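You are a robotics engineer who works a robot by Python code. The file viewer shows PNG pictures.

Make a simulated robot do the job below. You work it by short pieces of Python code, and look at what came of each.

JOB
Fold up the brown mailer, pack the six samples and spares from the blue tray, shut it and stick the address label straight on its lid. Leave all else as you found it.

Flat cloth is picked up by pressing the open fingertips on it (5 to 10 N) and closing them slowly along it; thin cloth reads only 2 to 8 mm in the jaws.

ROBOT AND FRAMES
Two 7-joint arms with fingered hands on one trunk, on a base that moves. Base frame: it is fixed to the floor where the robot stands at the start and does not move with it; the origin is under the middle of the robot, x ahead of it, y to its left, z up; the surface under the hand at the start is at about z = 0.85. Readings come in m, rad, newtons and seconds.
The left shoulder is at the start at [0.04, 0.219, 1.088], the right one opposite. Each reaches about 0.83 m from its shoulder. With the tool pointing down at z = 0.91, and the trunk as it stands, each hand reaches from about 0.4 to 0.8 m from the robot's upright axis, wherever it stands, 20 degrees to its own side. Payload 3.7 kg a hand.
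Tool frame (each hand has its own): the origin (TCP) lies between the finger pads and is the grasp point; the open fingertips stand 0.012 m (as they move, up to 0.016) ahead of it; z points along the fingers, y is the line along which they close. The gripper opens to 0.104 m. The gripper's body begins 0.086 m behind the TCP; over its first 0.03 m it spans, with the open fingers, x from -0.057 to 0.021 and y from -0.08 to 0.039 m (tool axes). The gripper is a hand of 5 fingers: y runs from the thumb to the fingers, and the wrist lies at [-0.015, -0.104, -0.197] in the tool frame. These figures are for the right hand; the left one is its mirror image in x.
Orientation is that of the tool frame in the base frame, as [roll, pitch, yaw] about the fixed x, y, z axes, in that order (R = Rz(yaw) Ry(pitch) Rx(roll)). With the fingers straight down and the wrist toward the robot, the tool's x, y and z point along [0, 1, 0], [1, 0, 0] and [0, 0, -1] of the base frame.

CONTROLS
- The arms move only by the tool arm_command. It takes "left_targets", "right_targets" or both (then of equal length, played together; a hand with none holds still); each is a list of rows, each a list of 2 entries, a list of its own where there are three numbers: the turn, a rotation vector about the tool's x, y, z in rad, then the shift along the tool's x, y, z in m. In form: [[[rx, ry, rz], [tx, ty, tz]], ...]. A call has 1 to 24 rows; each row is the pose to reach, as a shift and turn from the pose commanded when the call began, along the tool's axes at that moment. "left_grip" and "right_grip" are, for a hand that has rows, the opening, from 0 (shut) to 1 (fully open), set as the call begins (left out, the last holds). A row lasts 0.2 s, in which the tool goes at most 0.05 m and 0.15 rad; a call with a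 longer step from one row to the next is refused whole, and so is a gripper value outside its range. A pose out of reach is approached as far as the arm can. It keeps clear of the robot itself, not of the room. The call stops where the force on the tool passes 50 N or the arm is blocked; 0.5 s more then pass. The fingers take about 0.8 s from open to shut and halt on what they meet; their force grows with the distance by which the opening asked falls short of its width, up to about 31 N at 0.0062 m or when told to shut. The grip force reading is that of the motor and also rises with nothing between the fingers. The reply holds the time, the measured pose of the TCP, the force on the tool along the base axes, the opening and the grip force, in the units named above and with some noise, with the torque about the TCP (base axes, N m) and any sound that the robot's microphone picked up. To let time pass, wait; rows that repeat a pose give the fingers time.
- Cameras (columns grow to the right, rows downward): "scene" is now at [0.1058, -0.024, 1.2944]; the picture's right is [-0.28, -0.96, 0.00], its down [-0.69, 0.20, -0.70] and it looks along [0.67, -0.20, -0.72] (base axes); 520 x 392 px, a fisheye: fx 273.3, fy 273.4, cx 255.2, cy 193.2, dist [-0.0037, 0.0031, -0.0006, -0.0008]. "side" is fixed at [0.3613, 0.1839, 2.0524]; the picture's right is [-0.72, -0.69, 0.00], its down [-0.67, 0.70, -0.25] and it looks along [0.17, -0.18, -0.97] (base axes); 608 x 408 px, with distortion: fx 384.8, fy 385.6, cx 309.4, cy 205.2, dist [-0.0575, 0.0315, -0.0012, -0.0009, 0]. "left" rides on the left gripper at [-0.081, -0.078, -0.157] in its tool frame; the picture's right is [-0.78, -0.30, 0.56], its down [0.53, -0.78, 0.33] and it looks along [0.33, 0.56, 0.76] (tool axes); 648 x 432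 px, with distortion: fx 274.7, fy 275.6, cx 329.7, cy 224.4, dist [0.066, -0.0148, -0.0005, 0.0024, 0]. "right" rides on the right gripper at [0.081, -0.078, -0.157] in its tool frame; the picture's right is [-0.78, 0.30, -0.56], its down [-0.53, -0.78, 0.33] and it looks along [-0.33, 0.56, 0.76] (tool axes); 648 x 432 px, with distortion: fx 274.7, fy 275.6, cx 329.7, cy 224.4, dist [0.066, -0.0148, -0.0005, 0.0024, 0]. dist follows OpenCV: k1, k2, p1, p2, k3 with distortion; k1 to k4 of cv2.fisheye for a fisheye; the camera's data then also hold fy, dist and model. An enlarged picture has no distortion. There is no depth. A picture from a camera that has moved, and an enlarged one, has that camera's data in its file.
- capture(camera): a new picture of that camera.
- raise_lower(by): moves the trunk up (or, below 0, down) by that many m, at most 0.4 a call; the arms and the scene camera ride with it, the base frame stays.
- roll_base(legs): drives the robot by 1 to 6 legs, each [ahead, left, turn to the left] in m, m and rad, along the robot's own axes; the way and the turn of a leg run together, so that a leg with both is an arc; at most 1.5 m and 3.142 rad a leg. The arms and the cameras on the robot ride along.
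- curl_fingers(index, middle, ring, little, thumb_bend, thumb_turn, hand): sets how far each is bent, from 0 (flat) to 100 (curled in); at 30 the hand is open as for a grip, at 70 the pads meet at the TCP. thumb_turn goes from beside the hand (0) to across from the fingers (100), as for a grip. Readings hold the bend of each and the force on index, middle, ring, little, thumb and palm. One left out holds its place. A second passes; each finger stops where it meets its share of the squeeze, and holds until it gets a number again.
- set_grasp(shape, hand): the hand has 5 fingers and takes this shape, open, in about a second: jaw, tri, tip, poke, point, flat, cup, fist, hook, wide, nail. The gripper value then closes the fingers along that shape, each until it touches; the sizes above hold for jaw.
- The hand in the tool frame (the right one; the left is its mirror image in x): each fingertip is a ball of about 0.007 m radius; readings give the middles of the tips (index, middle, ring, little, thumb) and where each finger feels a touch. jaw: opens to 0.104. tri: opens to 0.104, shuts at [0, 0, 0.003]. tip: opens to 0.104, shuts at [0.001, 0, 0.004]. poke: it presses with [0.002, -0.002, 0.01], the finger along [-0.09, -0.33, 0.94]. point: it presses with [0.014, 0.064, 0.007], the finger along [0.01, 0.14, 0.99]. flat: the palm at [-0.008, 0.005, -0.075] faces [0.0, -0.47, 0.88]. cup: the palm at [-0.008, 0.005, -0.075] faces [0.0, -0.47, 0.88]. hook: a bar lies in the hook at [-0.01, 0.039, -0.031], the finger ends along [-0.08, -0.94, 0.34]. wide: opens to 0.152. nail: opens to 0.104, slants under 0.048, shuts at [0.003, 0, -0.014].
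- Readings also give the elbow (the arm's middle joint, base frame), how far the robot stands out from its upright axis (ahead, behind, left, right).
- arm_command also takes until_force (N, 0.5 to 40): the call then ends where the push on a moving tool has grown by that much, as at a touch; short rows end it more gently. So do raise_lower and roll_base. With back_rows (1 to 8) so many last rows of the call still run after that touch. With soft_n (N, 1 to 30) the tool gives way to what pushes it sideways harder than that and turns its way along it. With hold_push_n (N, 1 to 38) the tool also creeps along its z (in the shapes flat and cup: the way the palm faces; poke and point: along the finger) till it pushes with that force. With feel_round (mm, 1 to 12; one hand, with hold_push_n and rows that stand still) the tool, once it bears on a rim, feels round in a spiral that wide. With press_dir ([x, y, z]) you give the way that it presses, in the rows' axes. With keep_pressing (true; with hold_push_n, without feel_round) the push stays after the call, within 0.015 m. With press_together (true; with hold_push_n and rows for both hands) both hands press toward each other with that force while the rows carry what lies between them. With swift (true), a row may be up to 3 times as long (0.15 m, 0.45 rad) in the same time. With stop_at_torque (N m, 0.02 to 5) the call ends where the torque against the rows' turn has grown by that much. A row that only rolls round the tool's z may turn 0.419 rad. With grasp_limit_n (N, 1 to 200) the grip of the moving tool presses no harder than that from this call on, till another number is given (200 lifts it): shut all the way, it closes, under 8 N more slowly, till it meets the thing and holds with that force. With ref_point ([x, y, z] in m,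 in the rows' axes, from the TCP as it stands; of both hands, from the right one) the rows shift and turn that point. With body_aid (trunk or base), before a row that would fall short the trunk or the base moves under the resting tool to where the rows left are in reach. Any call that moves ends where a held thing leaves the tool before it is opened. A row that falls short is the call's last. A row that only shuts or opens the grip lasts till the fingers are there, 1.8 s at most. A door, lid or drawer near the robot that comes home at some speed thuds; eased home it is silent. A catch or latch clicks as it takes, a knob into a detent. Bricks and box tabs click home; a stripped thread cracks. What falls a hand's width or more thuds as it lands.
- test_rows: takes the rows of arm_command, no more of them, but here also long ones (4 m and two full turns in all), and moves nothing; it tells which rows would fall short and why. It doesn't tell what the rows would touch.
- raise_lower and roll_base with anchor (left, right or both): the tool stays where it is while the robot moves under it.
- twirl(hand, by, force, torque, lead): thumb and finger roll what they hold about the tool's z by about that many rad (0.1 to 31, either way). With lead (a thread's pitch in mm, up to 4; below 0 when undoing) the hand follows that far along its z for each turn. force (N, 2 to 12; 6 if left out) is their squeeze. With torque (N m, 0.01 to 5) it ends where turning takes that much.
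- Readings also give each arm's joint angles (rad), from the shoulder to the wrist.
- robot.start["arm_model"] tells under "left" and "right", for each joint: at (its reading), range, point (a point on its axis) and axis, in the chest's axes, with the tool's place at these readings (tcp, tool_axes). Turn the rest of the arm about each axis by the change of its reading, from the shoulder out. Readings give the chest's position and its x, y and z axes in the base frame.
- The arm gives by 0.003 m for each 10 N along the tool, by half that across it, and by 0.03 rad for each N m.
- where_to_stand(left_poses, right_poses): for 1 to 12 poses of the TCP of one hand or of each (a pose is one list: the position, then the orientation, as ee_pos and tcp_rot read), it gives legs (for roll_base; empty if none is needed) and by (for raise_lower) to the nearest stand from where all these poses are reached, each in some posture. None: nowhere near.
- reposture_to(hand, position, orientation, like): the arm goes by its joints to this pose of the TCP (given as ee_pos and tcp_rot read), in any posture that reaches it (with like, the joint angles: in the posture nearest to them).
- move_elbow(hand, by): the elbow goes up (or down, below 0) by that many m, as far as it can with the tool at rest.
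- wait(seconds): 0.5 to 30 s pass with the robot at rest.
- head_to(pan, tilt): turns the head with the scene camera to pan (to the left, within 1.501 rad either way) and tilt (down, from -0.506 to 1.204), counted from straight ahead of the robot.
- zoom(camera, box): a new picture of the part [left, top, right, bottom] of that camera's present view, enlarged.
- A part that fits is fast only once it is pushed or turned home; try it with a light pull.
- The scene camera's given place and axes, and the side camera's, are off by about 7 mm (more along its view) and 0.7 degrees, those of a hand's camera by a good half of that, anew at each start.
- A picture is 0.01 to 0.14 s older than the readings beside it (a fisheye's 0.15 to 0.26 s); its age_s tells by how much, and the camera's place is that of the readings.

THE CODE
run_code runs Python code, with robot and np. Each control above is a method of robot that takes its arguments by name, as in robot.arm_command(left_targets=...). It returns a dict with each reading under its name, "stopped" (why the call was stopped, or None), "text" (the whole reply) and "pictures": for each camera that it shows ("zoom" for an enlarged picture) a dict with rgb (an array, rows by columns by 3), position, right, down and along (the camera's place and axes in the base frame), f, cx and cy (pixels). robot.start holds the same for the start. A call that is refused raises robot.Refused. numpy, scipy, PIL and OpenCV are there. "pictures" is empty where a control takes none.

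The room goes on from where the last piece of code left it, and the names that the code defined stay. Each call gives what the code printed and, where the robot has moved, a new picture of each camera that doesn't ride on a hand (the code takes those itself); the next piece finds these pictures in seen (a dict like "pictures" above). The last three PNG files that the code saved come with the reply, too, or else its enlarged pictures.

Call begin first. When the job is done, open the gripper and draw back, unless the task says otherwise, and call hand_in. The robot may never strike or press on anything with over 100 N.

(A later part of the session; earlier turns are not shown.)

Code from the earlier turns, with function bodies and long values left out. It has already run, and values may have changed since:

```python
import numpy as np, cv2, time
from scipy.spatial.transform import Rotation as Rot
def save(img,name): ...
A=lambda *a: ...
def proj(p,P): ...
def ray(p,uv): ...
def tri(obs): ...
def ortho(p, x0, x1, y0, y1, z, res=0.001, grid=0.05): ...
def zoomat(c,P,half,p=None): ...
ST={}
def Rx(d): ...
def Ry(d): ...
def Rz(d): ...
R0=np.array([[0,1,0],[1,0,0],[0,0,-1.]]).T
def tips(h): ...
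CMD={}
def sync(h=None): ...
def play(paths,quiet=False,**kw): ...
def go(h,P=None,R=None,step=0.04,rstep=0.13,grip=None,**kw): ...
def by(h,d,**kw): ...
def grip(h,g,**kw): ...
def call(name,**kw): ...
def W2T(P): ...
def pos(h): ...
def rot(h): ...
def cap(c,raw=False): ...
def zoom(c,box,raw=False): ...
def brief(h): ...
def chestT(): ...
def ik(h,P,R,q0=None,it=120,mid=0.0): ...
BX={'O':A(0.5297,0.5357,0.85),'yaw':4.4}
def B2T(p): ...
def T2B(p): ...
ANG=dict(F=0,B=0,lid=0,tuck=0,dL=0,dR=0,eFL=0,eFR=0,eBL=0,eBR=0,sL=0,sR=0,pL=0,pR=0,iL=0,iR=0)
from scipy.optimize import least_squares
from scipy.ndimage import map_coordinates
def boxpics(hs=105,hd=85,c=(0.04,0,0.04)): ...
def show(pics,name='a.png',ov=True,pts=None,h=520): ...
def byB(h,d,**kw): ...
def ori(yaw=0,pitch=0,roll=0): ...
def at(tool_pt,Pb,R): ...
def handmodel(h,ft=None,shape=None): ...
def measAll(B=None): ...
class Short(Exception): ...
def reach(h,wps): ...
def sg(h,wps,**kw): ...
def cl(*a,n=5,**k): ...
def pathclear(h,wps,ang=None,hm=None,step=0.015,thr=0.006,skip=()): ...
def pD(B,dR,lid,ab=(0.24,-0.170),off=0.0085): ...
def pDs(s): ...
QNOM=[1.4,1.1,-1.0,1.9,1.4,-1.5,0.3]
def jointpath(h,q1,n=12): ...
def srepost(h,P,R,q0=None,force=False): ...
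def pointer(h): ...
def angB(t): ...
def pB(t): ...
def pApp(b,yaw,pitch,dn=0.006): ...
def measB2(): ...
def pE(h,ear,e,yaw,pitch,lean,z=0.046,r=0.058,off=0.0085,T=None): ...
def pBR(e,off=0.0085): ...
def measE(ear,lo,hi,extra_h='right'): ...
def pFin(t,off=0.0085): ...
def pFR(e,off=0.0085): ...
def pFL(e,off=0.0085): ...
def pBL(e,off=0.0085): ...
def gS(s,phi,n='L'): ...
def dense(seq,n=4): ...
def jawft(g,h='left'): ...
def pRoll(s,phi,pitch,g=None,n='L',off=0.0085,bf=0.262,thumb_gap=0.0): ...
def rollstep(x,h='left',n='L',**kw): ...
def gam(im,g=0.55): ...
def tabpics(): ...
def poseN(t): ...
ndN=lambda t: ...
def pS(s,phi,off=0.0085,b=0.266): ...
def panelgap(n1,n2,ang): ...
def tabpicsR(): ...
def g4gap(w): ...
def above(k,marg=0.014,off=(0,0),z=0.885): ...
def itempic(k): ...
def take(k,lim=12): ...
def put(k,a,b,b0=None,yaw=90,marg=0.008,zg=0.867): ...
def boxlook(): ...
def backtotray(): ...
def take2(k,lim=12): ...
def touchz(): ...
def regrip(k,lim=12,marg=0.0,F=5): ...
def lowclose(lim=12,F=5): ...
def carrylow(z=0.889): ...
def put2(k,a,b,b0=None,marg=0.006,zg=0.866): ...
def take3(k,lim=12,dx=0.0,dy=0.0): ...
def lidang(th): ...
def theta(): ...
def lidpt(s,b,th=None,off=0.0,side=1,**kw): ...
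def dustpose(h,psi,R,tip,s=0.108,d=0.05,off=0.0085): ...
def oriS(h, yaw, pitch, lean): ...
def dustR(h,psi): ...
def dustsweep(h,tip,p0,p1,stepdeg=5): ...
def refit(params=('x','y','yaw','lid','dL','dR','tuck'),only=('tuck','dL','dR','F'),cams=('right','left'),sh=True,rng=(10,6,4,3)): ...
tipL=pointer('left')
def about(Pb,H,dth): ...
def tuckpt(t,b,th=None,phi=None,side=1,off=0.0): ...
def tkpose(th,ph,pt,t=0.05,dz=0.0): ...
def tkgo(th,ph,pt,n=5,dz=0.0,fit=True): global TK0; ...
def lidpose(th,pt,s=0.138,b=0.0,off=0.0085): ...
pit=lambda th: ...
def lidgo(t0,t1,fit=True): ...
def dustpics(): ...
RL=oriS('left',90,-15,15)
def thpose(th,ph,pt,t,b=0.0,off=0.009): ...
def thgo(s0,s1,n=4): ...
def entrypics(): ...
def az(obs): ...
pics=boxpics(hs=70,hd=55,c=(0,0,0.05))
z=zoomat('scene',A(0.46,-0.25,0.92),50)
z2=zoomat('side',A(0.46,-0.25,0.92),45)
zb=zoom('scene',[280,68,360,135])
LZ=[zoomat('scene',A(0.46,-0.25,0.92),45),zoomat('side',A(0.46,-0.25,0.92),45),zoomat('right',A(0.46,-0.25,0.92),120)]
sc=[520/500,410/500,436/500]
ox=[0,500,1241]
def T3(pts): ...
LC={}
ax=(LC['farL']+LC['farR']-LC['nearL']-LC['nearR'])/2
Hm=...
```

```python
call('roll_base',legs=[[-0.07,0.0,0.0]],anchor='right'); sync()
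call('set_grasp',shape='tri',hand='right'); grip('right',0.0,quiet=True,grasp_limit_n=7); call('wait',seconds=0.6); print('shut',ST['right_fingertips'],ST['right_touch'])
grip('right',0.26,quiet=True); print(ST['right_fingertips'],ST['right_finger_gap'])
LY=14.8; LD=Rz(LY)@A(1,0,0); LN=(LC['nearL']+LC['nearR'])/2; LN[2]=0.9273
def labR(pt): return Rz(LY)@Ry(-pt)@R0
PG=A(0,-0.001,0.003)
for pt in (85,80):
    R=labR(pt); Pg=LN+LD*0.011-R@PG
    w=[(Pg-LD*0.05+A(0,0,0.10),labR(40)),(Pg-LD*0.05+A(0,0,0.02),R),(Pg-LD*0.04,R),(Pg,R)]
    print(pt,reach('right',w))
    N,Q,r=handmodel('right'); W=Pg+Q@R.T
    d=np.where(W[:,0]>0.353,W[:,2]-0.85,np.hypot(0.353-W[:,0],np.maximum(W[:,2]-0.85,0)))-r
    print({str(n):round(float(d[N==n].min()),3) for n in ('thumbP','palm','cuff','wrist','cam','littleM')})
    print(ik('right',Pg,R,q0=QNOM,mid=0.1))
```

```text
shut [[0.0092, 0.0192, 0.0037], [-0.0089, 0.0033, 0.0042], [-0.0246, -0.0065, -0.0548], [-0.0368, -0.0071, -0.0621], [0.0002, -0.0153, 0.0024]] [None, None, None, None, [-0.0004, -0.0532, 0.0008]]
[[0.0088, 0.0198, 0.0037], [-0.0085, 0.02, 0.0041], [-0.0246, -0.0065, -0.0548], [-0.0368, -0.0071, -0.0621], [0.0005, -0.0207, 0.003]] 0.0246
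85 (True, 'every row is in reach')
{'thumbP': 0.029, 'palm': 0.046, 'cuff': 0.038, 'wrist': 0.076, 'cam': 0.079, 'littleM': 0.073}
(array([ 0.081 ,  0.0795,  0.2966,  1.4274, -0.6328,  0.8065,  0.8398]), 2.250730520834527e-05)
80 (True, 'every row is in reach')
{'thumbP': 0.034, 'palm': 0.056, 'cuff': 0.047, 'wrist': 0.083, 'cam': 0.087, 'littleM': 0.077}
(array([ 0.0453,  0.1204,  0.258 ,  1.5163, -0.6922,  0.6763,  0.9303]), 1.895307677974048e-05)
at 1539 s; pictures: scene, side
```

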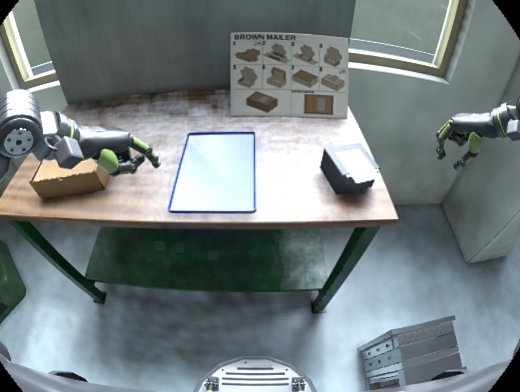

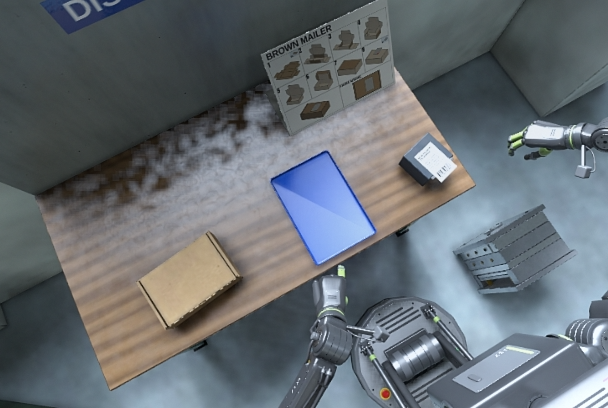

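```python
for lim in (10,):
    play({'right':[CMD['right']]*8},right_grip=0.0,grasp_limit_n=lim); call('wait',seconds=1.0); print(ST['right_fingertips'],ST['right_touch'],ST['right_bend'])
    grip('right',0.24,quiet=True); call('wait',seconds=0.6); print(ST['right_fingertips'],ST['right_finger_gap'])
R=labR(83); Pg=LN+LD*0.011-R@PG
w=[(Pg-LD*0.05+A(0,0,0.10),labR(40)),(Pg-LD*0.05+A(0,0,0.02),R),(Pg-LD*0.035,R)]
sg('right',w,step=0.025,rstep=0.1); print(ST['right_joint angles'],ST['right_elbow'])
show([cap('right'),zoomat('scene',LN,45),zoomat('side',LN,45)],ov=False,h=420)
```

```text
R p=[ 0.3596 -0.4216  1.0618] f=[-0.6  0.  -0.4] gap=0.0000 gf=9.8 ff=[0.0, 0.0, 0.1, 0.0, 0.1, 0.1]
[[0.0089, 0.0031, 0.0037], [-0.0088, 0.0029, 0.0027], [-0.0248, -0.0042, -0.0669], [-0.0369, -0.0053, -0.0705], [-0.0007, -0.0032, 0.0023]] [None, None, None, None, [-0.0004, -0.0532, 0.0008]] [70.0, 71.0, 100.0, 100.0, 70.0, 100.0]
[[0.0098, 0.0189, 0.003], [-0.0081, 0.0187, 0.0043], [-0.0257, -0.0073, -0.0564], [-0.035, -0.0086, -0.0625], [0.0002, -0.0199, 0.0034]] 0.0243
R p=[ 0.3973 -0.2853  0.9293] f=[ 0.2  1.2 -0.3] gap=0.0244 gf=0.0 ff=[0.0, 0.0, 0.0, 0.0, 0.1, 0.0]
[0.555, 1.028, -1.36, 1.576, -1.768, -1.23, 2.782] [-0.1373, -0.4596, 1.0374]
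at 1550 s; pictures: scene, side, a.png
```

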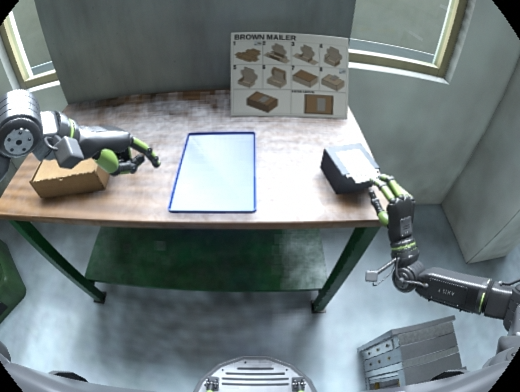

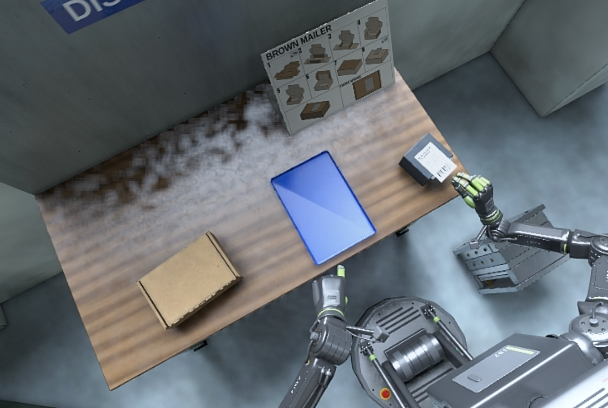

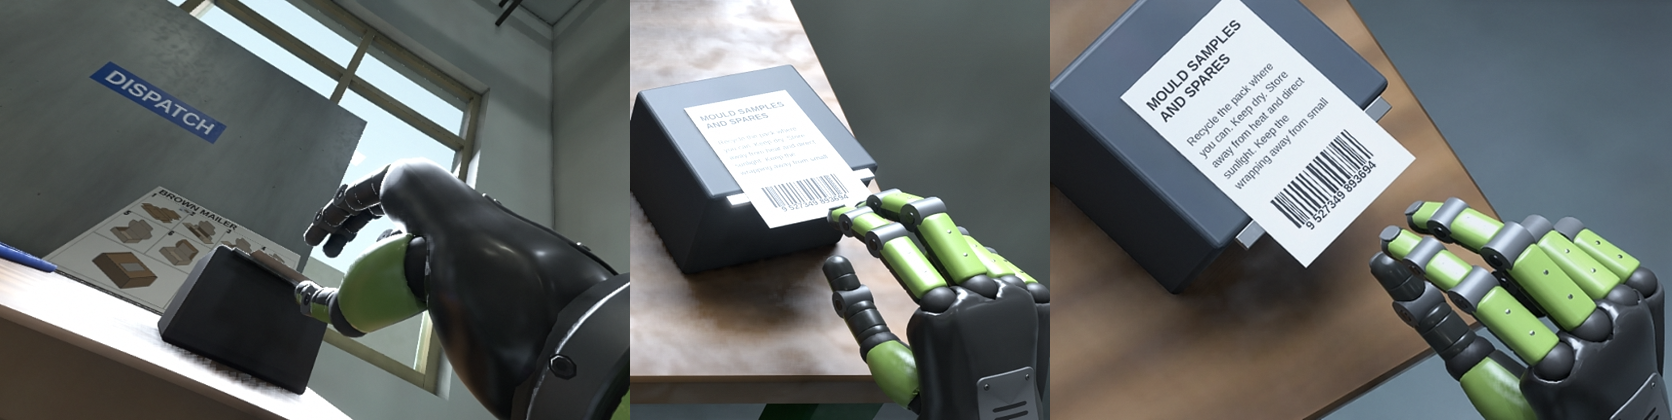

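```python
d=(Pg-LD*0.035)-pos('right'); by('right',d,quiet=True)
r=by('right',LD*0.035,step=0.005,until_force=2)
print(pos('right'),Pg,((tips('right')-LN)@Rz(LY))[[0,1,4]])
show([zoomat('right',LN,110),zoomat('scene',LN+LD*0.02,35),zoomat('side',LN+LD*0.02,35)],ov=False,h=420)
```

```text
R p=[ 0.4259 -0.2762  0.9274] f=[-0.  -0.2  0.8] gap=0.0244 gf=0.0 ff=[0.1, 0.0, 0.0, 0.0, 0.0, 0.0]
[ 0.4259 -0.2762  0.9274] [ 0.4287 -0.2763  0.9287] [[ 0.0108  0.0107  0.0184]
 [ 0.0121 -0.0072  0.0181]
 [ 0.0063  0.001  -0.0201]]
at 1552 s; pictures: scene, side, a.png
```

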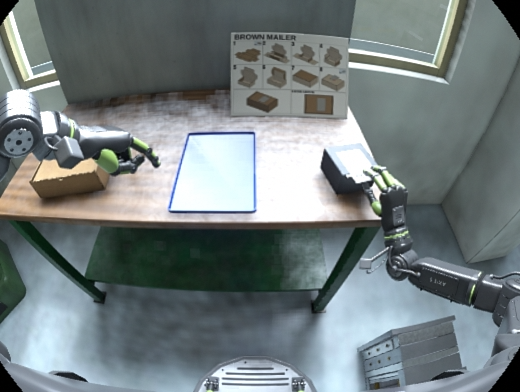

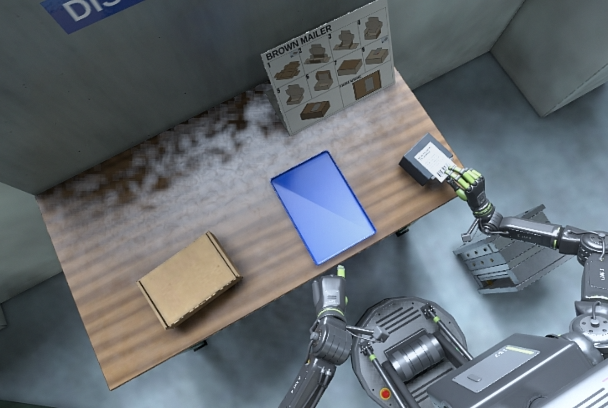

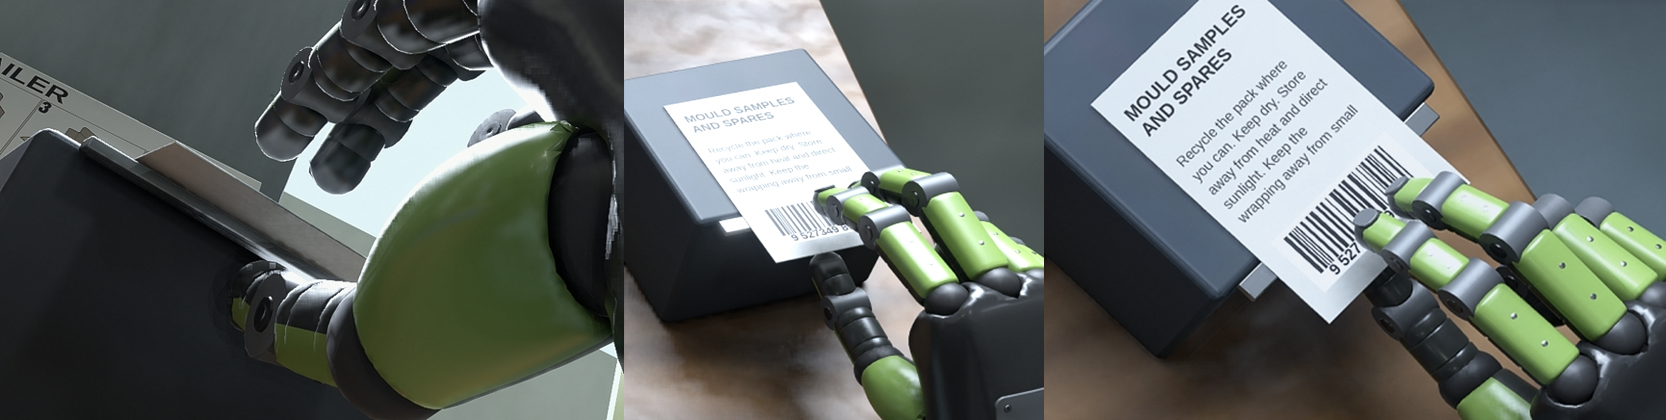

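```python
by('right',LD*0.0035+A(0,0,0.0008),quiet=True)
play({'right':[CMD['right']]*3},right_grip=0.07,grasp_limit_n=10)
t=((tips('right')-LN)@Rz(LY))[[0,1,4]]; print(t)
dz=-((t[0,2]+t[1,2])/2+t[2,2])/2
if abs(dz)>0.0006: by('right',[0,0,dz],quiet=True)
play({'right':[CMD['right']]*6},right_grip=0.0,grasp_limit_n=10)
call('wait',seconds=0.6)
print(brief('right'),ST['right_mean force'],((tips('right')-LN)@Rz(LY))[[0,1,4]],ST['right_touch'])
show([zoomat('right',LN,110),zoomat('scene',LN+LD*0.04,35),zoomat('side',LN+LD*0.04,35)],ov=False,h=420)
```

```text
R p=[ 0.4297 -0.2769  0.9278] f=[ 0.4 -0.4  0. ] gap=0.0054 gf=0.2 ff=[0.0, 0.1, 0.1, 0.1, 0.0, 0.1]
[[ 0.0143  0.0083  0.0117]
 [ 0.0162 -0.0085  0.0119]
 [ 0.01   -0.0007 -0.0129]]
R p=[ 0.4297 -0.2769  0.9278] f=[-0.9 -0.1 -0.4] gap=0.0001 gf=10.1 ff=[4.1, 4.6, 0.1, 0.1, 8.5, 0.0]
R p=[ 0.4297 -0.2769  0.9278] f=[ 0.5 -0.2  0.3] gap=0.0001 gf=9.8 ff=[4.3, 4.7, 0.0, 0.0, 9.0, 0.0] [0.11, -0.02, 0.3] [[ 0.0138  0.0082  0.0046]
 [ 0.0134 -0.0099  0.0051]
 [ 0.0119 -0.0007 -0.0052]] [[0.0084, -0.0004, 0.004], [-0.0094, 0.0002, 0.0047], None, None, [-0.0003, -0.0013, 0.0022]]
at 1556 s; pictures: scene, side, a.png
```

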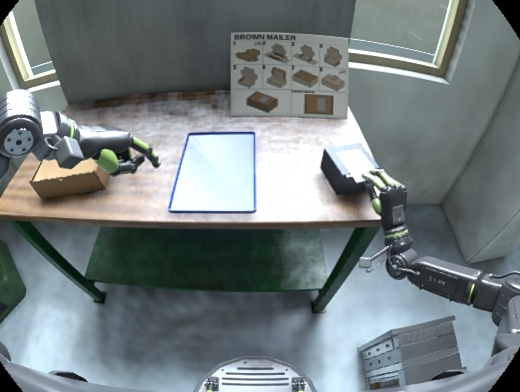

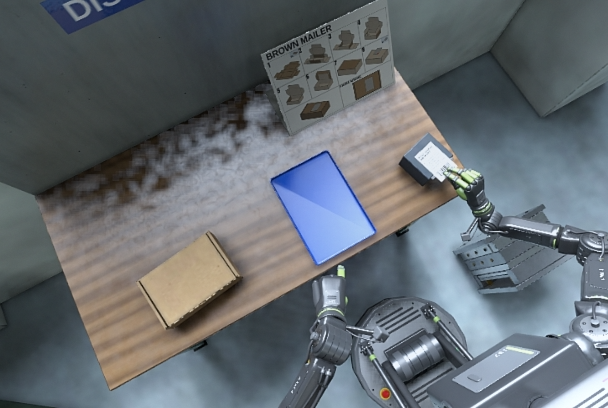

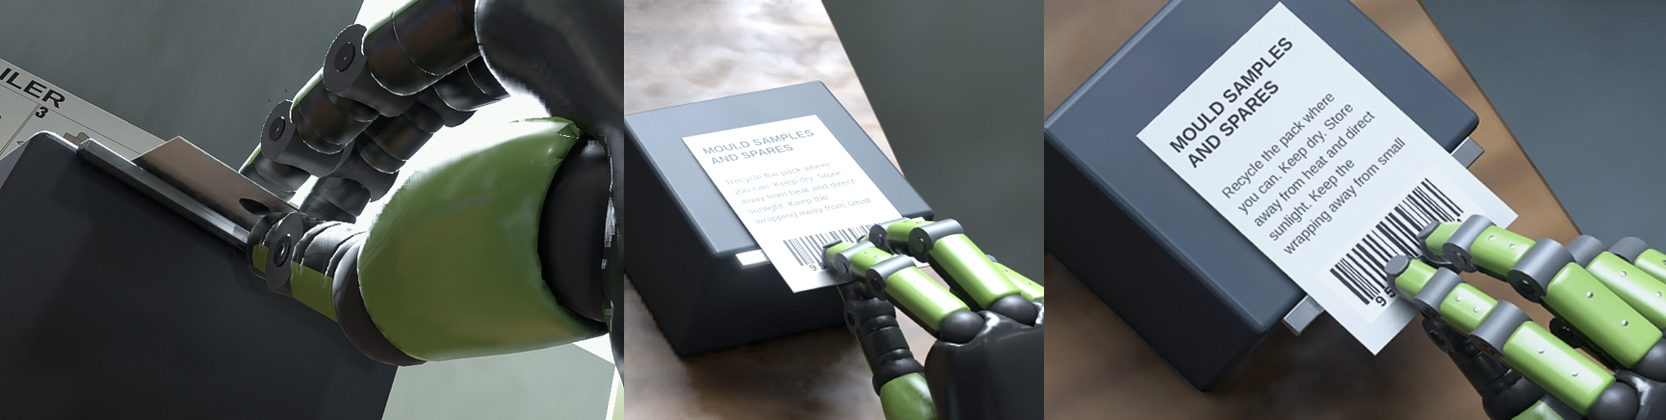

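```python
for k in range(5):
    r=by('right',A(0,0,0.003)-LD*0.0005,quiet=True)
    call('wait',seconds=0.5); print(k,(W2T(ST['right_mean force'])@Rz(LY)).round(1),ST['right_finger forces'],ST['right_wrist_torque'])
    if r['stopped'] or np.linalg.norm(ST['right_mean force'])>5: break
show([zoomat('right',LN+LD*0.03,110),zoomat('scene',LN+LD*0.04,35),zoomat('side',LN+LD*0.04,35)],ov=False,h=420)
```

```text
0 [0.1 0.4 0.2] [4.3, 4.7, 0.0, 0.1, 8.8, 0.0] [-0.02, 0.03, 0.02]
1 [-0.2  0.2  0.4] [4.3, 4.7, 0.0, 0.1, 8.8, 0.0] [0.03, -0.02, 0.02]
2 [0.3 0.1 0.1] [4.6, 4.1, 0.0, 0.0, 8.8, 0.0] [-0.03, -0.03, -0.01]
3 [-0.1  0.1 -0. ] [4.4, 4.3, 0.0, 0.0, 8.8, 0.0] [-0.01, 0.0, 0.02]
4 [ 0.1 -0.2  0.1] [4.4, 4.4, 0.1, 0.0, 8.8, 0.0] [0.02, -0.03, -0.01]
at 1562 s; pictures: scene, side, a.png
```

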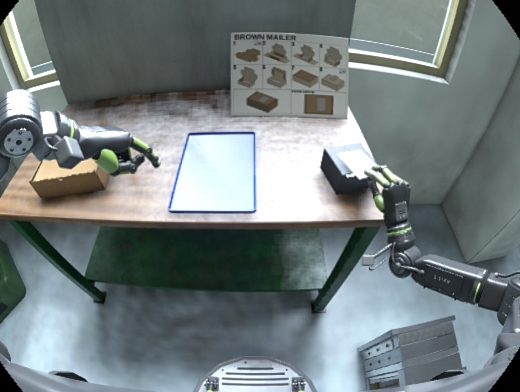

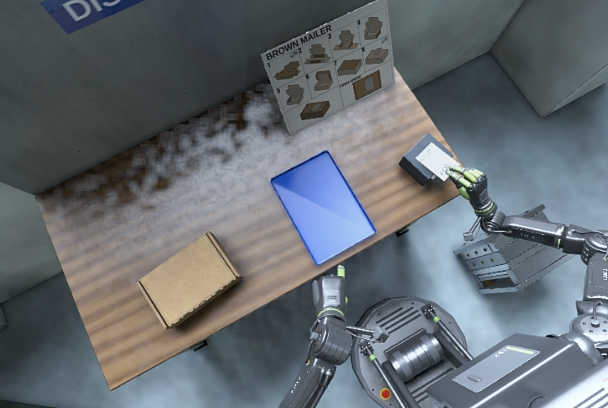

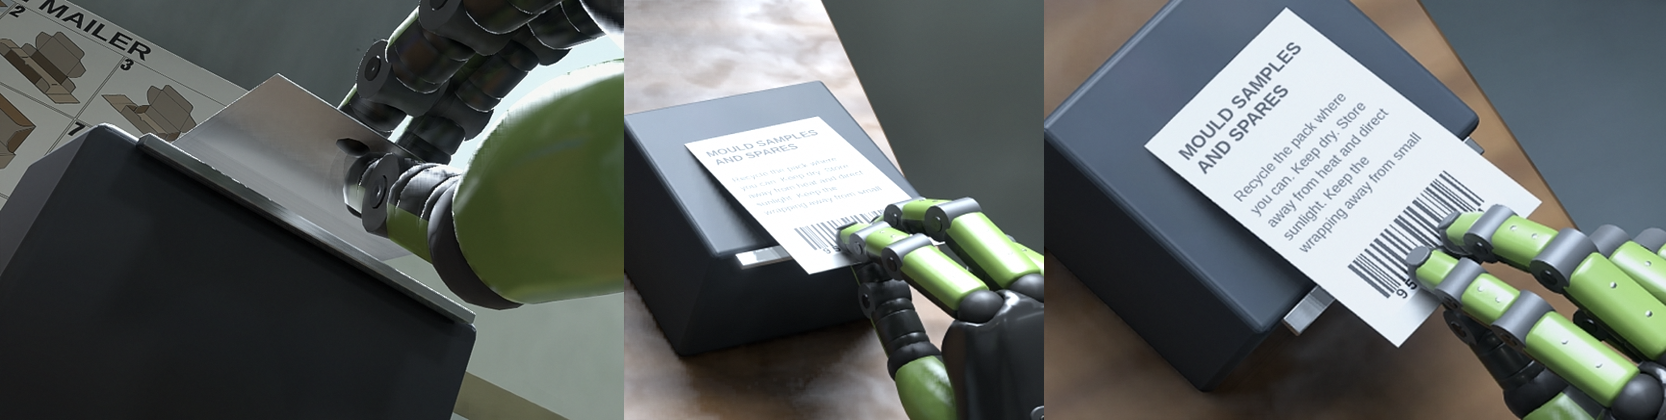

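```python
r=by('right',A(0,0,0.02)-LD*0.004,step=0.004,until_force=3)
r=by('right',A(0,0,0.025)-LD*0.004,step=0.006,until_force=3)
call('wait',seconds=1.0)
c=pos('right')+LD*0.045
LZ=[zoomat('scene',c,40),zoomat('side',c,42),zoomat('right',c,130),zoomat('left',c,60)]
show(LZ[:2],'a.png',ov=False,h=500); show(LZ[2:],'b.png',ov=False,h=500)
```

```text
R p=[ 0.4242 -0.2781  0.963 ] f=[-0.5 -0.1  0.5] gap=0.0001 gf=10.2 ff=[4.4, 4.5, 0.0, 0.0, 8.9, 0.0]
R p=[ 0.4213 -0.2802  0.9869] f=[-1.1 -0.6 -0.3] gap=0.0001 gf=9.7 ff=[4.4, 4.4, 0.0, 0.0, 8.8, 0.0]
at 1566 s; pictures: scene, side, a.png, b.png
```

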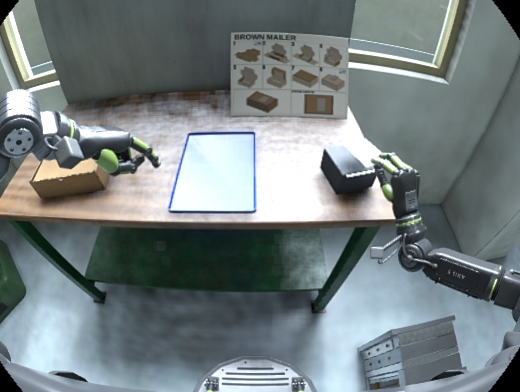

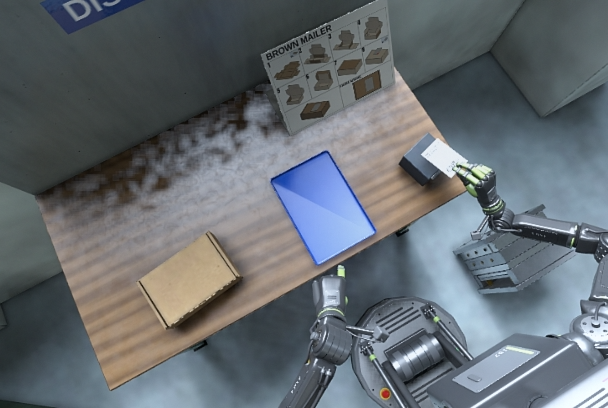

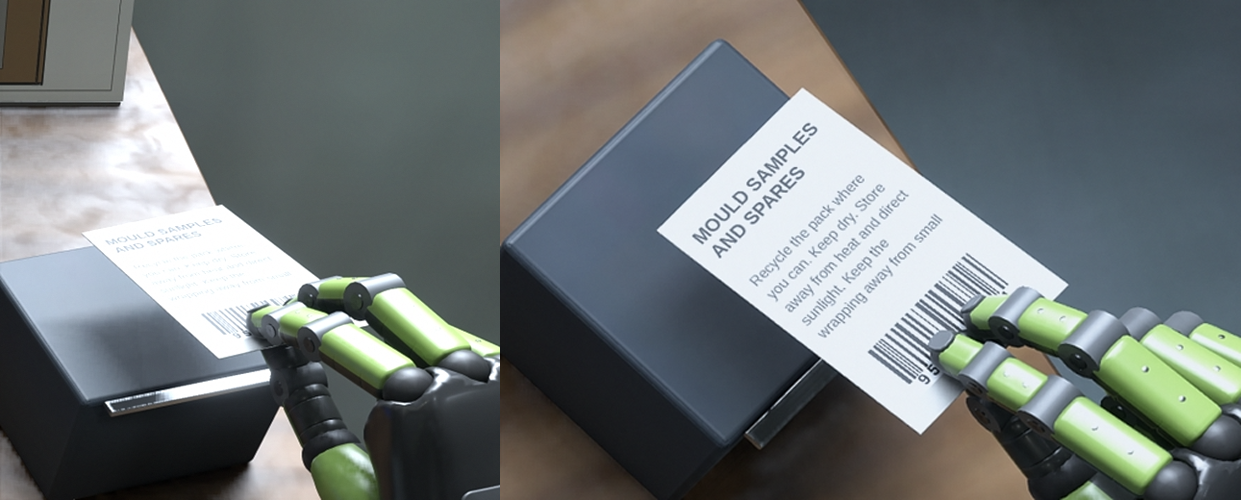

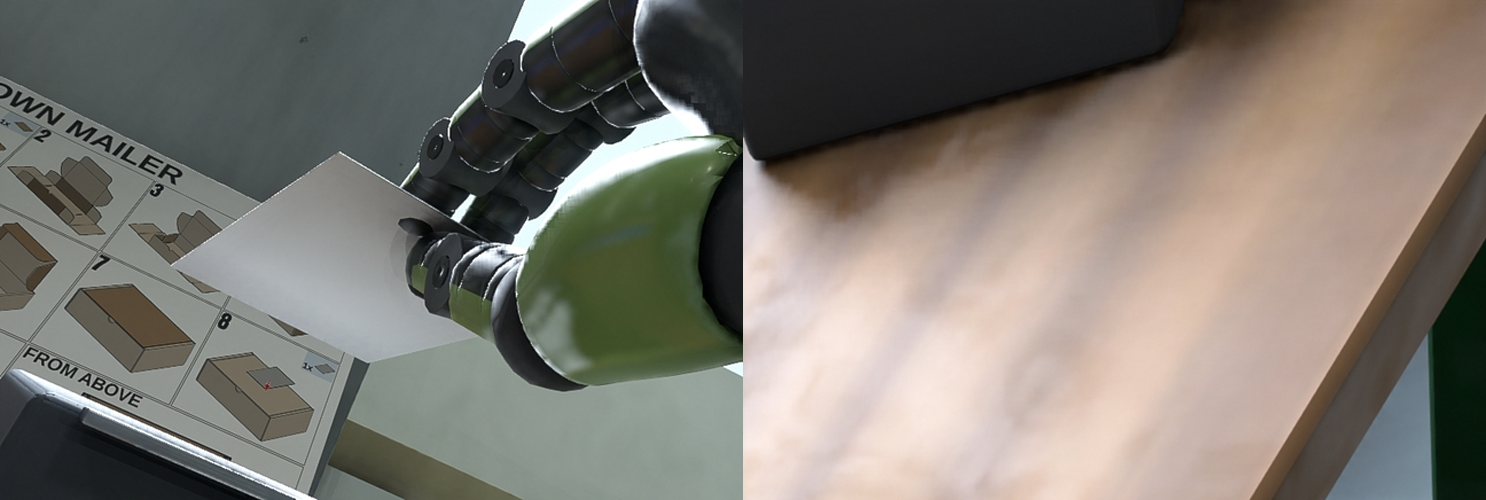

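```python
def lab_obs(Z,H,obs):
    out=[]
    for n,i,uv in obs:
        out.append((n,Z[i],A(uv)*Z[i]['rgb'].shape[0]/H))
    return out
LCN={'farL':A(0.057,0.038,0),'farR':A(0.057,-0.038,0),'nearL':A(-0.057,0.038,0),'nearR':A(-0.057,-0.038,0)}
def fitlabel(obs,c0,R0_):
    def res(x):
        Rl=R0_@Rot.from_rotvec(x[3:]).as_matrix(); c=c0+x[:3]; r=[]
        for n,p,uv in obs:
            X=c+Rl@LCN[n]; d=ray(p,uv)[0]; e=X-p['position']; r.append(1000*(e-d*(e@d)))
        return np.concatenate(r)
    s=least_squares(res,np.zeros(6)); x=s.x
    print('res mm',np.linalg.norm(s.fun.reshape(-1,3),axis=1).round(1))
    return c0+x[:3],R0_@Rot.from_rotvec(x[3:]).as_matrix()
obs=lab_obs(LZ,500,[('farL',0,(82,233)),('farR',0,(222,205)),('nearL',0,(220,359)),('farL',1,(157,230)),('farR',1,(303,87)),('nearL',1,(420,435)),('nearR',1,(570,285)),
   ('farL',2,(171,265)),('farR',2,(370,362)),('nearL',2,(340,152))])
cL,RLb=fitlabel(obs,c,Rz(LY))
print(cL,Rot.from_matrix(RLb).as_euler('ZYX',degrees=True))
LT=(rot('right').T@(cL-pos('right')),rot('right').T@RLb); print(LT[0],LT[1].round(3))
```

```text
res mm [0.4 0.4 0.5 0.3 0.3 0.6 0.2 0.3 0.9 0.2]
[ 0.4669 -0.269   0.9787] [15.0571  9.5771 -1.461 ]
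[-0.0008 -0.0025  0.0478] [[ 0.003  1.     0.024]
 [-0.043 -0.024  0.999]
 [ 0.999 -0.004  0.043]]
at 1566 s; pictures: none, as the robot has not moved
```

```python
by('right',[0,0,0.035],step=0.012)
call('roll_base',legs=[[0.0,0.62,0.0],[0.09,0,0]]); sync()
print(chestT()[0],pos('left'),pos('right'),brief('right'))
BZ=[zoomat('scene',B2T([0,0,0.076]),75),zoomat('side',B2T([0,0,0.076]),70)]
ims=[ortho(p,0.40,0.64,0.41,0.72,0.9275,res=0.0004,grid=0) for p in BZ]
save(np.hstack(ims),'a.png')
```

```text
R p=[ 0.4205 -0.2781  1.0207] f=[-0.2 -0.3  0.3] gap=0.0001 gf=10.0 ff=[4.3, 4.4, 0.1, 0.1, 8.8, 0.0]
[-0.0309  0.619   1.1869] [0.3786 0.8407 1.0597] [0.5121 0.3425 1.0215] R p=[0.5121 0.3425 1.0215] f=[ 0.5 -0.7 -0.3] gap=0.0001 gf=10.1 ff=[4.2, 4.2, 0.0, 0.0, 8.5, 0.0]
at 1572 s; pictures: scene, side, a.png
```

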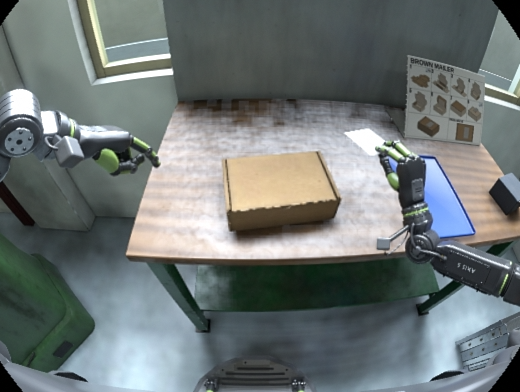

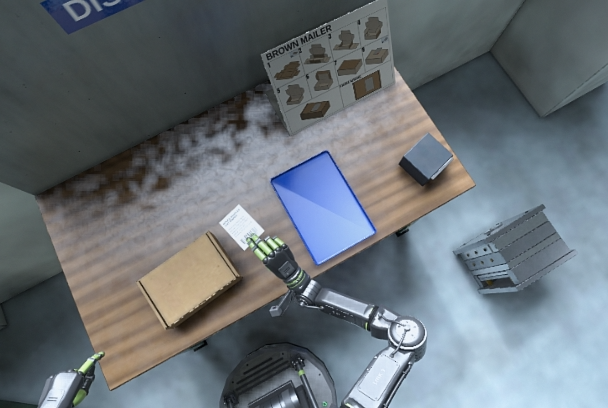

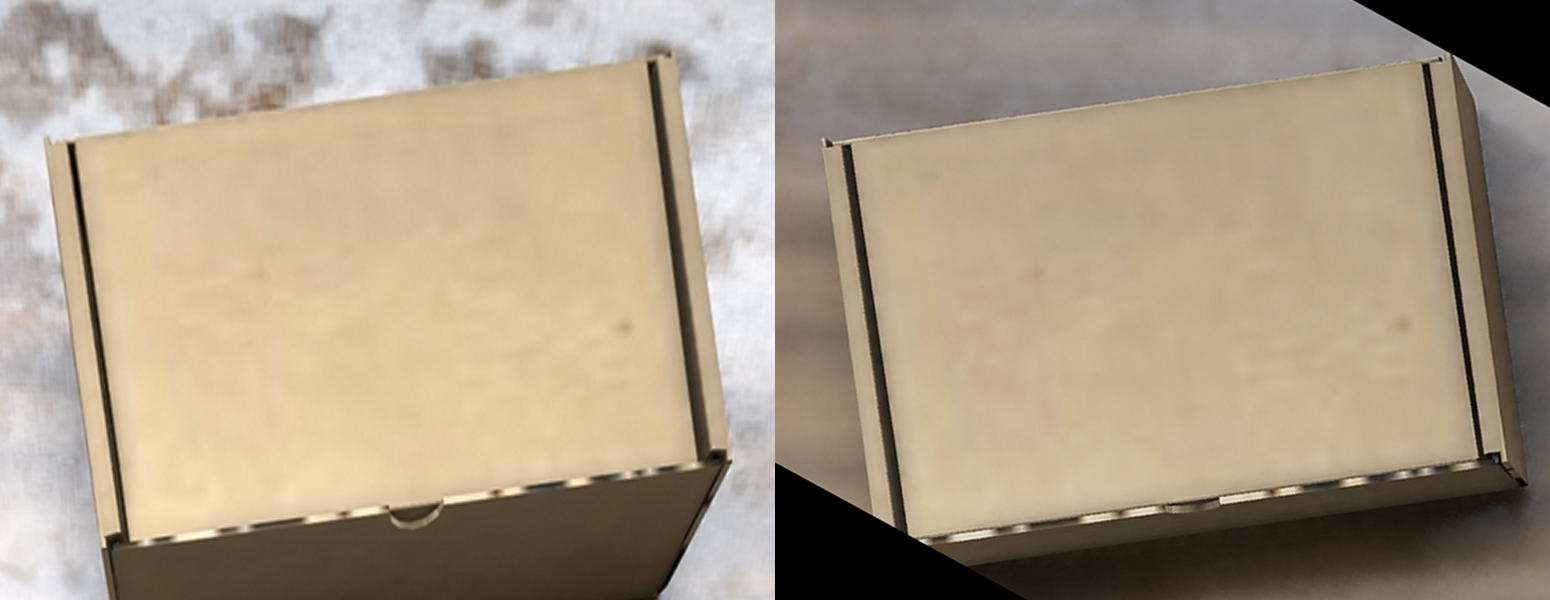

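```python
BX['O']=A(0.519,0.5644,0.85); BX['yaw']=8.05; ANG.update(F=90.5,B=90,lid=90.3,tuck=88,dL=89,dR=89)
ZL=0.0775
def labpose(tau,h=0.0,da=0.0,db=0.0,dyaw=0.0,droll=0.0):
    Rl=Rz(BX['yaw']+dyaw)@Ry(tau)@Rx(droll)
    far=B2T([0.057+da,-0.020+db,ZL+h]); cl_=far-Rl@A(0.057,0,0)
    R=Rl@LT[1].T; return cl_-R@LT[0],R
hmR=handmodel('right')
for tau in (14,16,18,20):
    print(tau,cl('right',*labpose(tau),hm=hmR,thr=0.012),reach('right',[labpose(tau,0.06),labpose(tau)])[1][:100])
for yaw,pitch,lean in [(60,0,10),(75,0,15),(90,0,15),(60,10,20),(45,5,20)]:
    R=oriS('left',yaw,pitch,lean); P=at(tipL,[0.050,-0.020,ZL+0.010],R)
    print(yaw,pitch,lean,cl('left',P,R,thr=0.02,op=labpose(18)+(hmR,)),reach('left',[(P+A(0,0,0.05),R),(P,R)])[1][:60])
```

```text
14 {'thumbM|F': -1.7, 'thumbM|lid': -0.4, 'thumbM|tuck': -0.4, 'thumbP|F': 0.2, 'thumb|lid': 2.0} every row is in reach
16 {'thumbP|F': 2.7, 'thumbM|F': 3.1, 'thumbM|lid': 4.3, 'thumbM|tuck': 4.3, 'thumb|lid': 6.3} every row is in reach
18 {'thumbP|F': 6.1, 'thumbM|F': 7.9, 'thumbM|lid': 8.9, 'thumbM|tuck': 8.9, 'thumbP|lid': 10.4} every row is in reach
20 {'thumbP|F': 10.0} every row is in reach
60 0 10 {'index|lid': 2.2, 'indexM|lid': 19.0} every row is in reach
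75 0 15 {'index|lid': 2.0, 'indexM|lid': 18.9} every row is in reach
90 0 15 {'index|lid': 1.9, 'indexM|lid': 18.9, 'thumbM|lid': 20.0} every row is in reach
60 10 20 {'index|lid': 1.8, 'middleM|lid': 11.9, 'thumbM|lid': 12.8, 'middle|lid': 12.9, 'thumbP|lid': 13.2} every row is in reach
45 5 20 {'index|lid': 2.0, 'middleM|lid': 13.9, 'middle|lid': 14.9, 'ringP|lid': 15.0, 'ringM|lid': 15.5} every row is in reach
at 1572 s; pictures: scene, side
```

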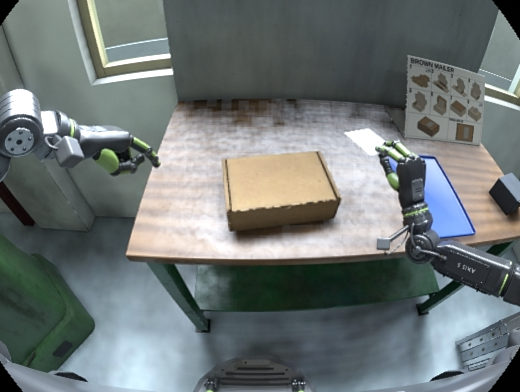

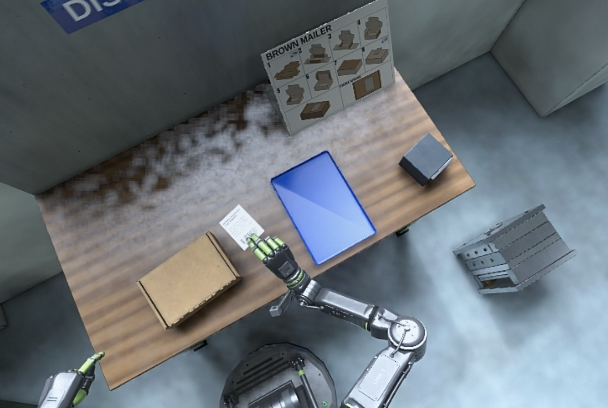

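```python
w=[labpose(18,0.055),labpose(18,0.008)]
print(pathclear('right',w,thr=0.012))
sg('right',w[:1],step=0.02,rstep=0.08); sg('right',w[1:],step=0.008)
d=w[1][0]-pos('right'); by('right',d,quiet=True)
RP=oriS('left',75,0,15)
sg('left',[(at(tipL,[0.03,0.13,ZL+0.08],RP),RP),(at(tipL,[0.05,0.065,ZL+0.04],RP),RP)],step=0.03)
call('wait',seconds=0.6)
c=B2T([0,-0.02,0.09])
LZ=[zoomat('scene',c,62),zoomat('side',c,62),zoomat('left',c,150)]
def labover(Z,cL,RLb,name='a.png',H=500,flat=True):
    ims=[]
    for p in Z:
        im=np.ascontiguousarray(cv2.resize(p['rgb'],None,fx=H/p['rgb'].shape[0],fy=H/p['rgb'].shape[0],interpolation=cv2.INTER_CUBIC)); s=H/p['rgb'].shape[0]
        for Q,col in (([cL+RLb@LCN[n] for n in ('farL','farR','nearR','nearL')],(255,0,0)),([B2T(LCN[n]+A(0,-0.02,ZL)) for n in ('farL','farR','nearR','nearL')],(0,255,0))):
            for u in proj(p,np.array(Q))*s+(s-1)/2: cv2.drawMarker(im,(int(round(u[0])),int(round(u[1]))),col,cv2.MARKER_CROSS,9,1)
        ims.append(im[:H])
    save(np.hstack(ims),name)
cL=pos('right')+rot('right')@LT[0]; RLb=rot('right')@LT[1]
labover(LZ,cL,RLb)
```

```text
{}
R p=[0.4821 0.54   1.016 ] f=[-0.5  0.2  0.5] gap=0.0001 gf=10.1 ff=[4.1, 4.3, 0.0, 0.1, 8.5, 0.0]
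R p=[0.4799 0.5407 0.9685] f=[ 0.2 -0.3  0.3] gap=0.0001 gf=10.3 ff=[4.3, 4.2, 0.0, 0.0, 8.4, 0.1]
L p=[0.55   0.6984 0.951 ] f=[ 0.1 -0.2 -0.1] gap=0.0275 gf=0.1 ff=[0.0, 0.0, 0.0, 0.0, 0.0, 0.0]
at 1580 s; pictures: scene, side, a.png
```

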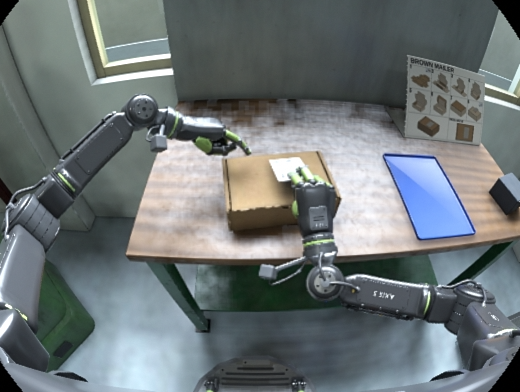

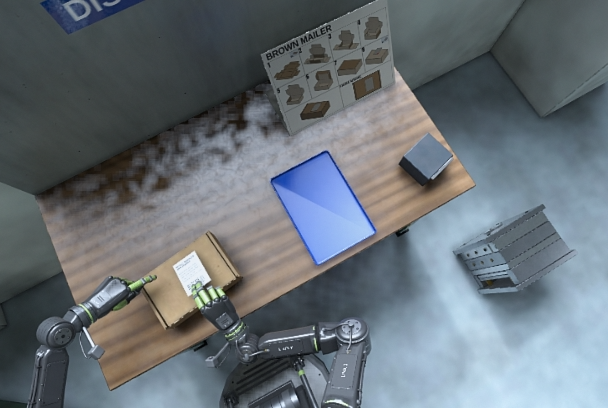

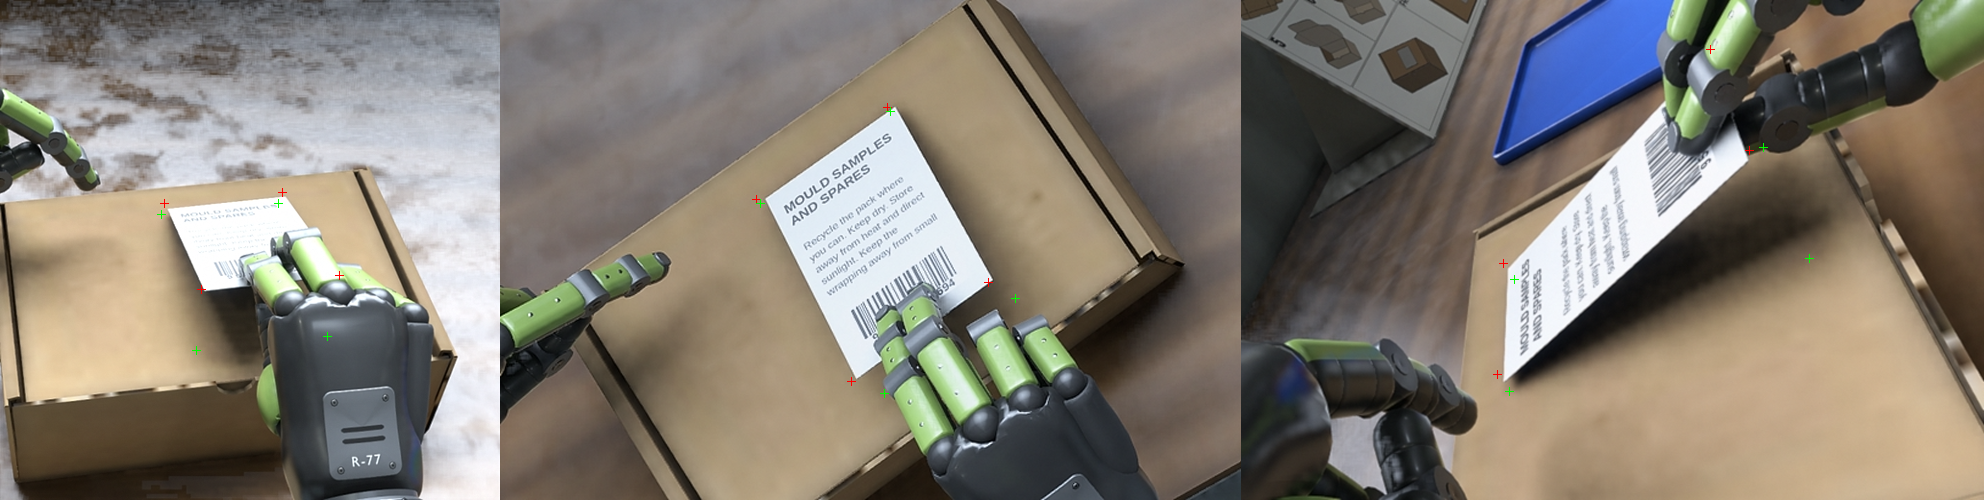

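```python
src='''
def edgefit(Z,c0,Rl0,hx=0.057,hy=0.038,free=(0,1,2,3,4,5),rngs=(7,4,2.5)):
    S=[]
    for t in np.linspace(-0.9,0.9,19):
        S+=[(A(hx,hy*t,0),A(1,0,0)),(A(-hx,hy*t,0),A(-1,0,0)),(A(hx*t,hy,0),A(0,1,0)),(A(hx*t,-hy,0),A(0,-1,0))]
    Pn=np.array([s[0] for s in S]); Nn=np.array([s[1] for s in S]); Tn=np.cross(Nn,[0,0,1]); free=list(free)
    def pose(y):
        x=np.zeros(6); x[free]=y; return c0+Rl0@x[:3]*1e-3,Rl0@Rot.from_rotvec(x[3:]*0.01).as_matrix()
    y=np.zeros(len(free))
    for rg in rngs:
        c,Rl=pose(y); W=c+Pn@Rl.T; data=[]
        for p in Z:
            im=cv2.GaussianBlur(p['rgb'].astype(np.float32),(0,0),0.7); f=im[...,2]
            uv=proj(p,W); tv=proj(p,W+Tn@Rl.T*0.002)-uv; tv/=np.linalg.norm(tv,axis=1,keepdims=True); nv=np.c_[-tv[:,1],tv[:,0]]
            nv*=np.sign(((proj(p,W+Nn@Rl.T*0.002)-uv)*nv).sum(1))[:,None]
            mm=np.linalg.norm(W-p['position'],axis=1)/p['f']*1000
            ss=np.linspace(-1,1,81)[None]*(rg/mm)[:,None]
            def sm(img,o):
                q=uv[:,None]+nv[:,None]*(ss+o)[...,None]; return map_coordinates(img,[q[...,1],q[...,0]],order=1,mode='nearest')
            g=sm(f,-1)-sm(f,1)
            brown=(sm(im[...,0],4)-sm(f,4))>0.12*sm(im[...,0],4); white=(np.abs(sm(im[...,0],-3)-sm(f,-3))<25)&(sm(f,-3)>130)
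            g=g*brown*white; k=g.argmax(1); ii=np.arange(len(k)); ok=(g[ii,k]>15)&(k>0)&(k<80)
            data.append((p,uv+nv*ss[ii,k][:,None],nv,ok,mm))
        def res(y):
            c,Rl=pose(y); W=c+Pn@Rl.T
            return np.concatenate([(((proj(p,W)-t)*nv).sum(1)*mm)[ok] for p,t,nv,ok,mm in data]+[y*0.01])
        y=least_squares(res,y,loss='cauchy',f_scale=0.6).x
    r=res(y); print('n',[int(d[3].sum()) for d in data],'med',np.median(np.abs(r)).round(2))
    return pose(y)
def labrep(c,Rl):
    e=Rot.from_matrix(Rz(-BX['yaw'])@Rl).as_euler('ZYX',degrees=True)
    print('yaw,pitch,roll',e.round(2),'farL',T2B(c+Rl@LCN['farL']),'farR',T2B(c+Rl@LCN['farR']),'centre',T2B(c))
    return e
'''
open('/workdir/lib13.py','w').write(src); exec(src)
c1,R1=edgefit(LZ,cL,RLb); labrep(cL,RLb); labrep(c1,R1)
c2,R2=edgefit(LZ[:2],c1,R1); labrep(c2,R2)
labover(LZ,c1,R1)
```

```text
n [58, 66, 45] med 0.2
yaw,pitch,roll [-0.12 17.82  0.01] farL [0.0572 0.0166 0.0866] farR [ 0.057  -0.0594  0.0866] centre [ 0.0029 -0.0213  0.104 ]
yaw,pitch,roll [-0.51 18.52 -0.85] farL [0.0569 0.0139 0.0822] farR [ 0.0566 -0.062   0.0833] centre [ 0.0027 -0.0236  0.1009]
n [58, 66] med 0.18
yaw,pitch,roll [-0.48 18.91 -1.1 ] farL [0.0562 0.0139 0.0826] farR [ 0.056  -0.0621  0.084 ] centre [ 0.0022 -0.0236  0.1018]
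at 1580 s; pictures: a.png
```

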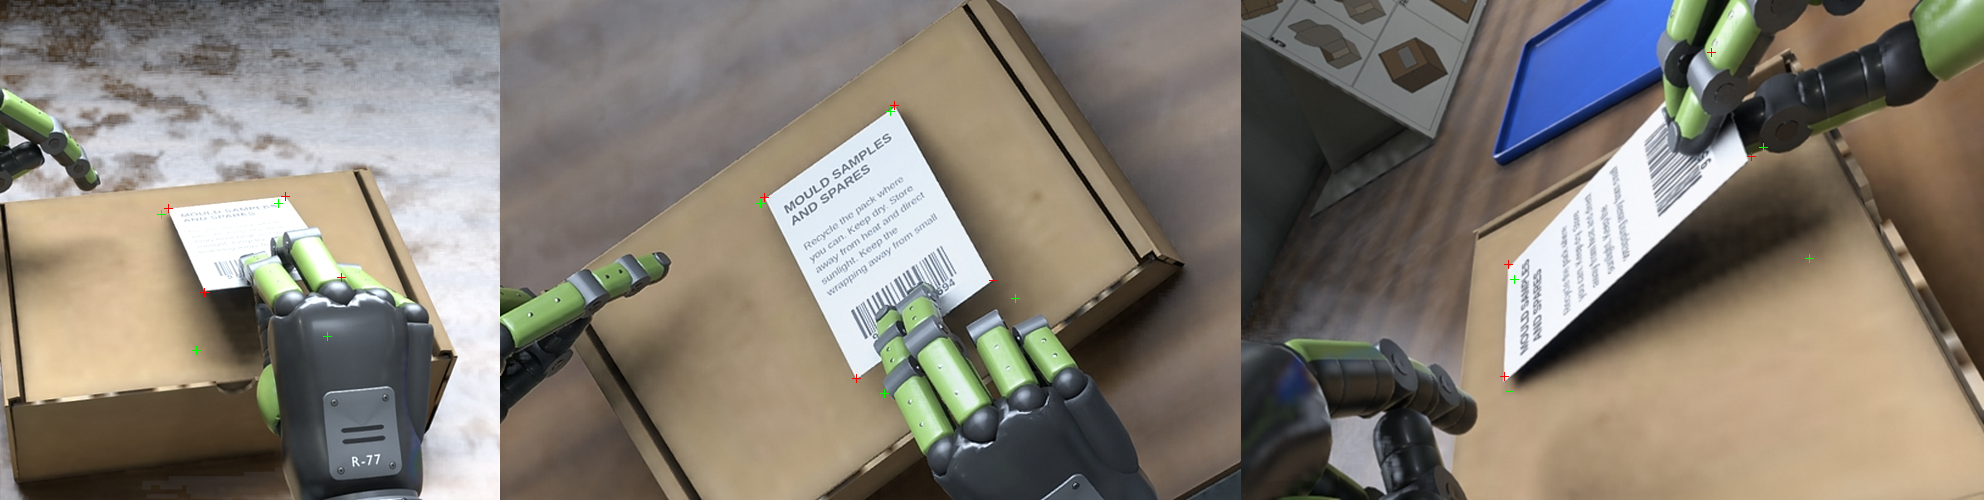

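```python
def labwant(tau,h):
    Rl=Rz(BX['yaw'])@Ry(tau); return B2T([0.057,-0.020,ZL+h])-Rl@A(0.057,0,0),Rl
def labcorrect(c,Rl,tau,h,gain=1.0):
    cw,Rw=labwant(tau,h); dR=Rw@Rl.T; P,R=CMD['right']
    go('right',cw+dR@(P-c),dR@R,step=0.002,quiet=True); call('wait',seconds=0.6)
    return cw,Rw
def labmeas(cg,Rg):
    global LZ
    c=B2T([0,-0.02,0.09]); LZ=[zoomat('scene',c,62),zoomat('side',c,62),zoomat('left',c,150)]
    c1,R1=edgefit(LZ,cg,Rg); labrep(c1,R1); return c1,R1
cw,Rw=labcorrect(c1,R1,18.5,0.005); c1,R1=labmeas(cw,Rw)
cw,Rw=labcorrect(c1,R1,18.5,0.004); c1,R1=labmeas(cw,Rw)
labover(LZ,c1,R1)
```

```text
n [58, 67, 45] med 0.22
yaw,pitch,roll [-0.32 18.54 -0.28] farL [0.0575 0.0185 0.0823] farR [ 0.0572 -0.0575  0.0827] centre [ 0.0033 -0.0192  0.1006]
n [59, 66, 45] med 0.21
yaw,pitch,roll [ 0.37 18.58  0.18] farL [0.0569 0.018  0.0824] farR [ 0.0574 -0.058   0.0821] centre [ 0.0031 -0.0203  0.1004]
at 1583 s; pictures: scene, side, a.png
```

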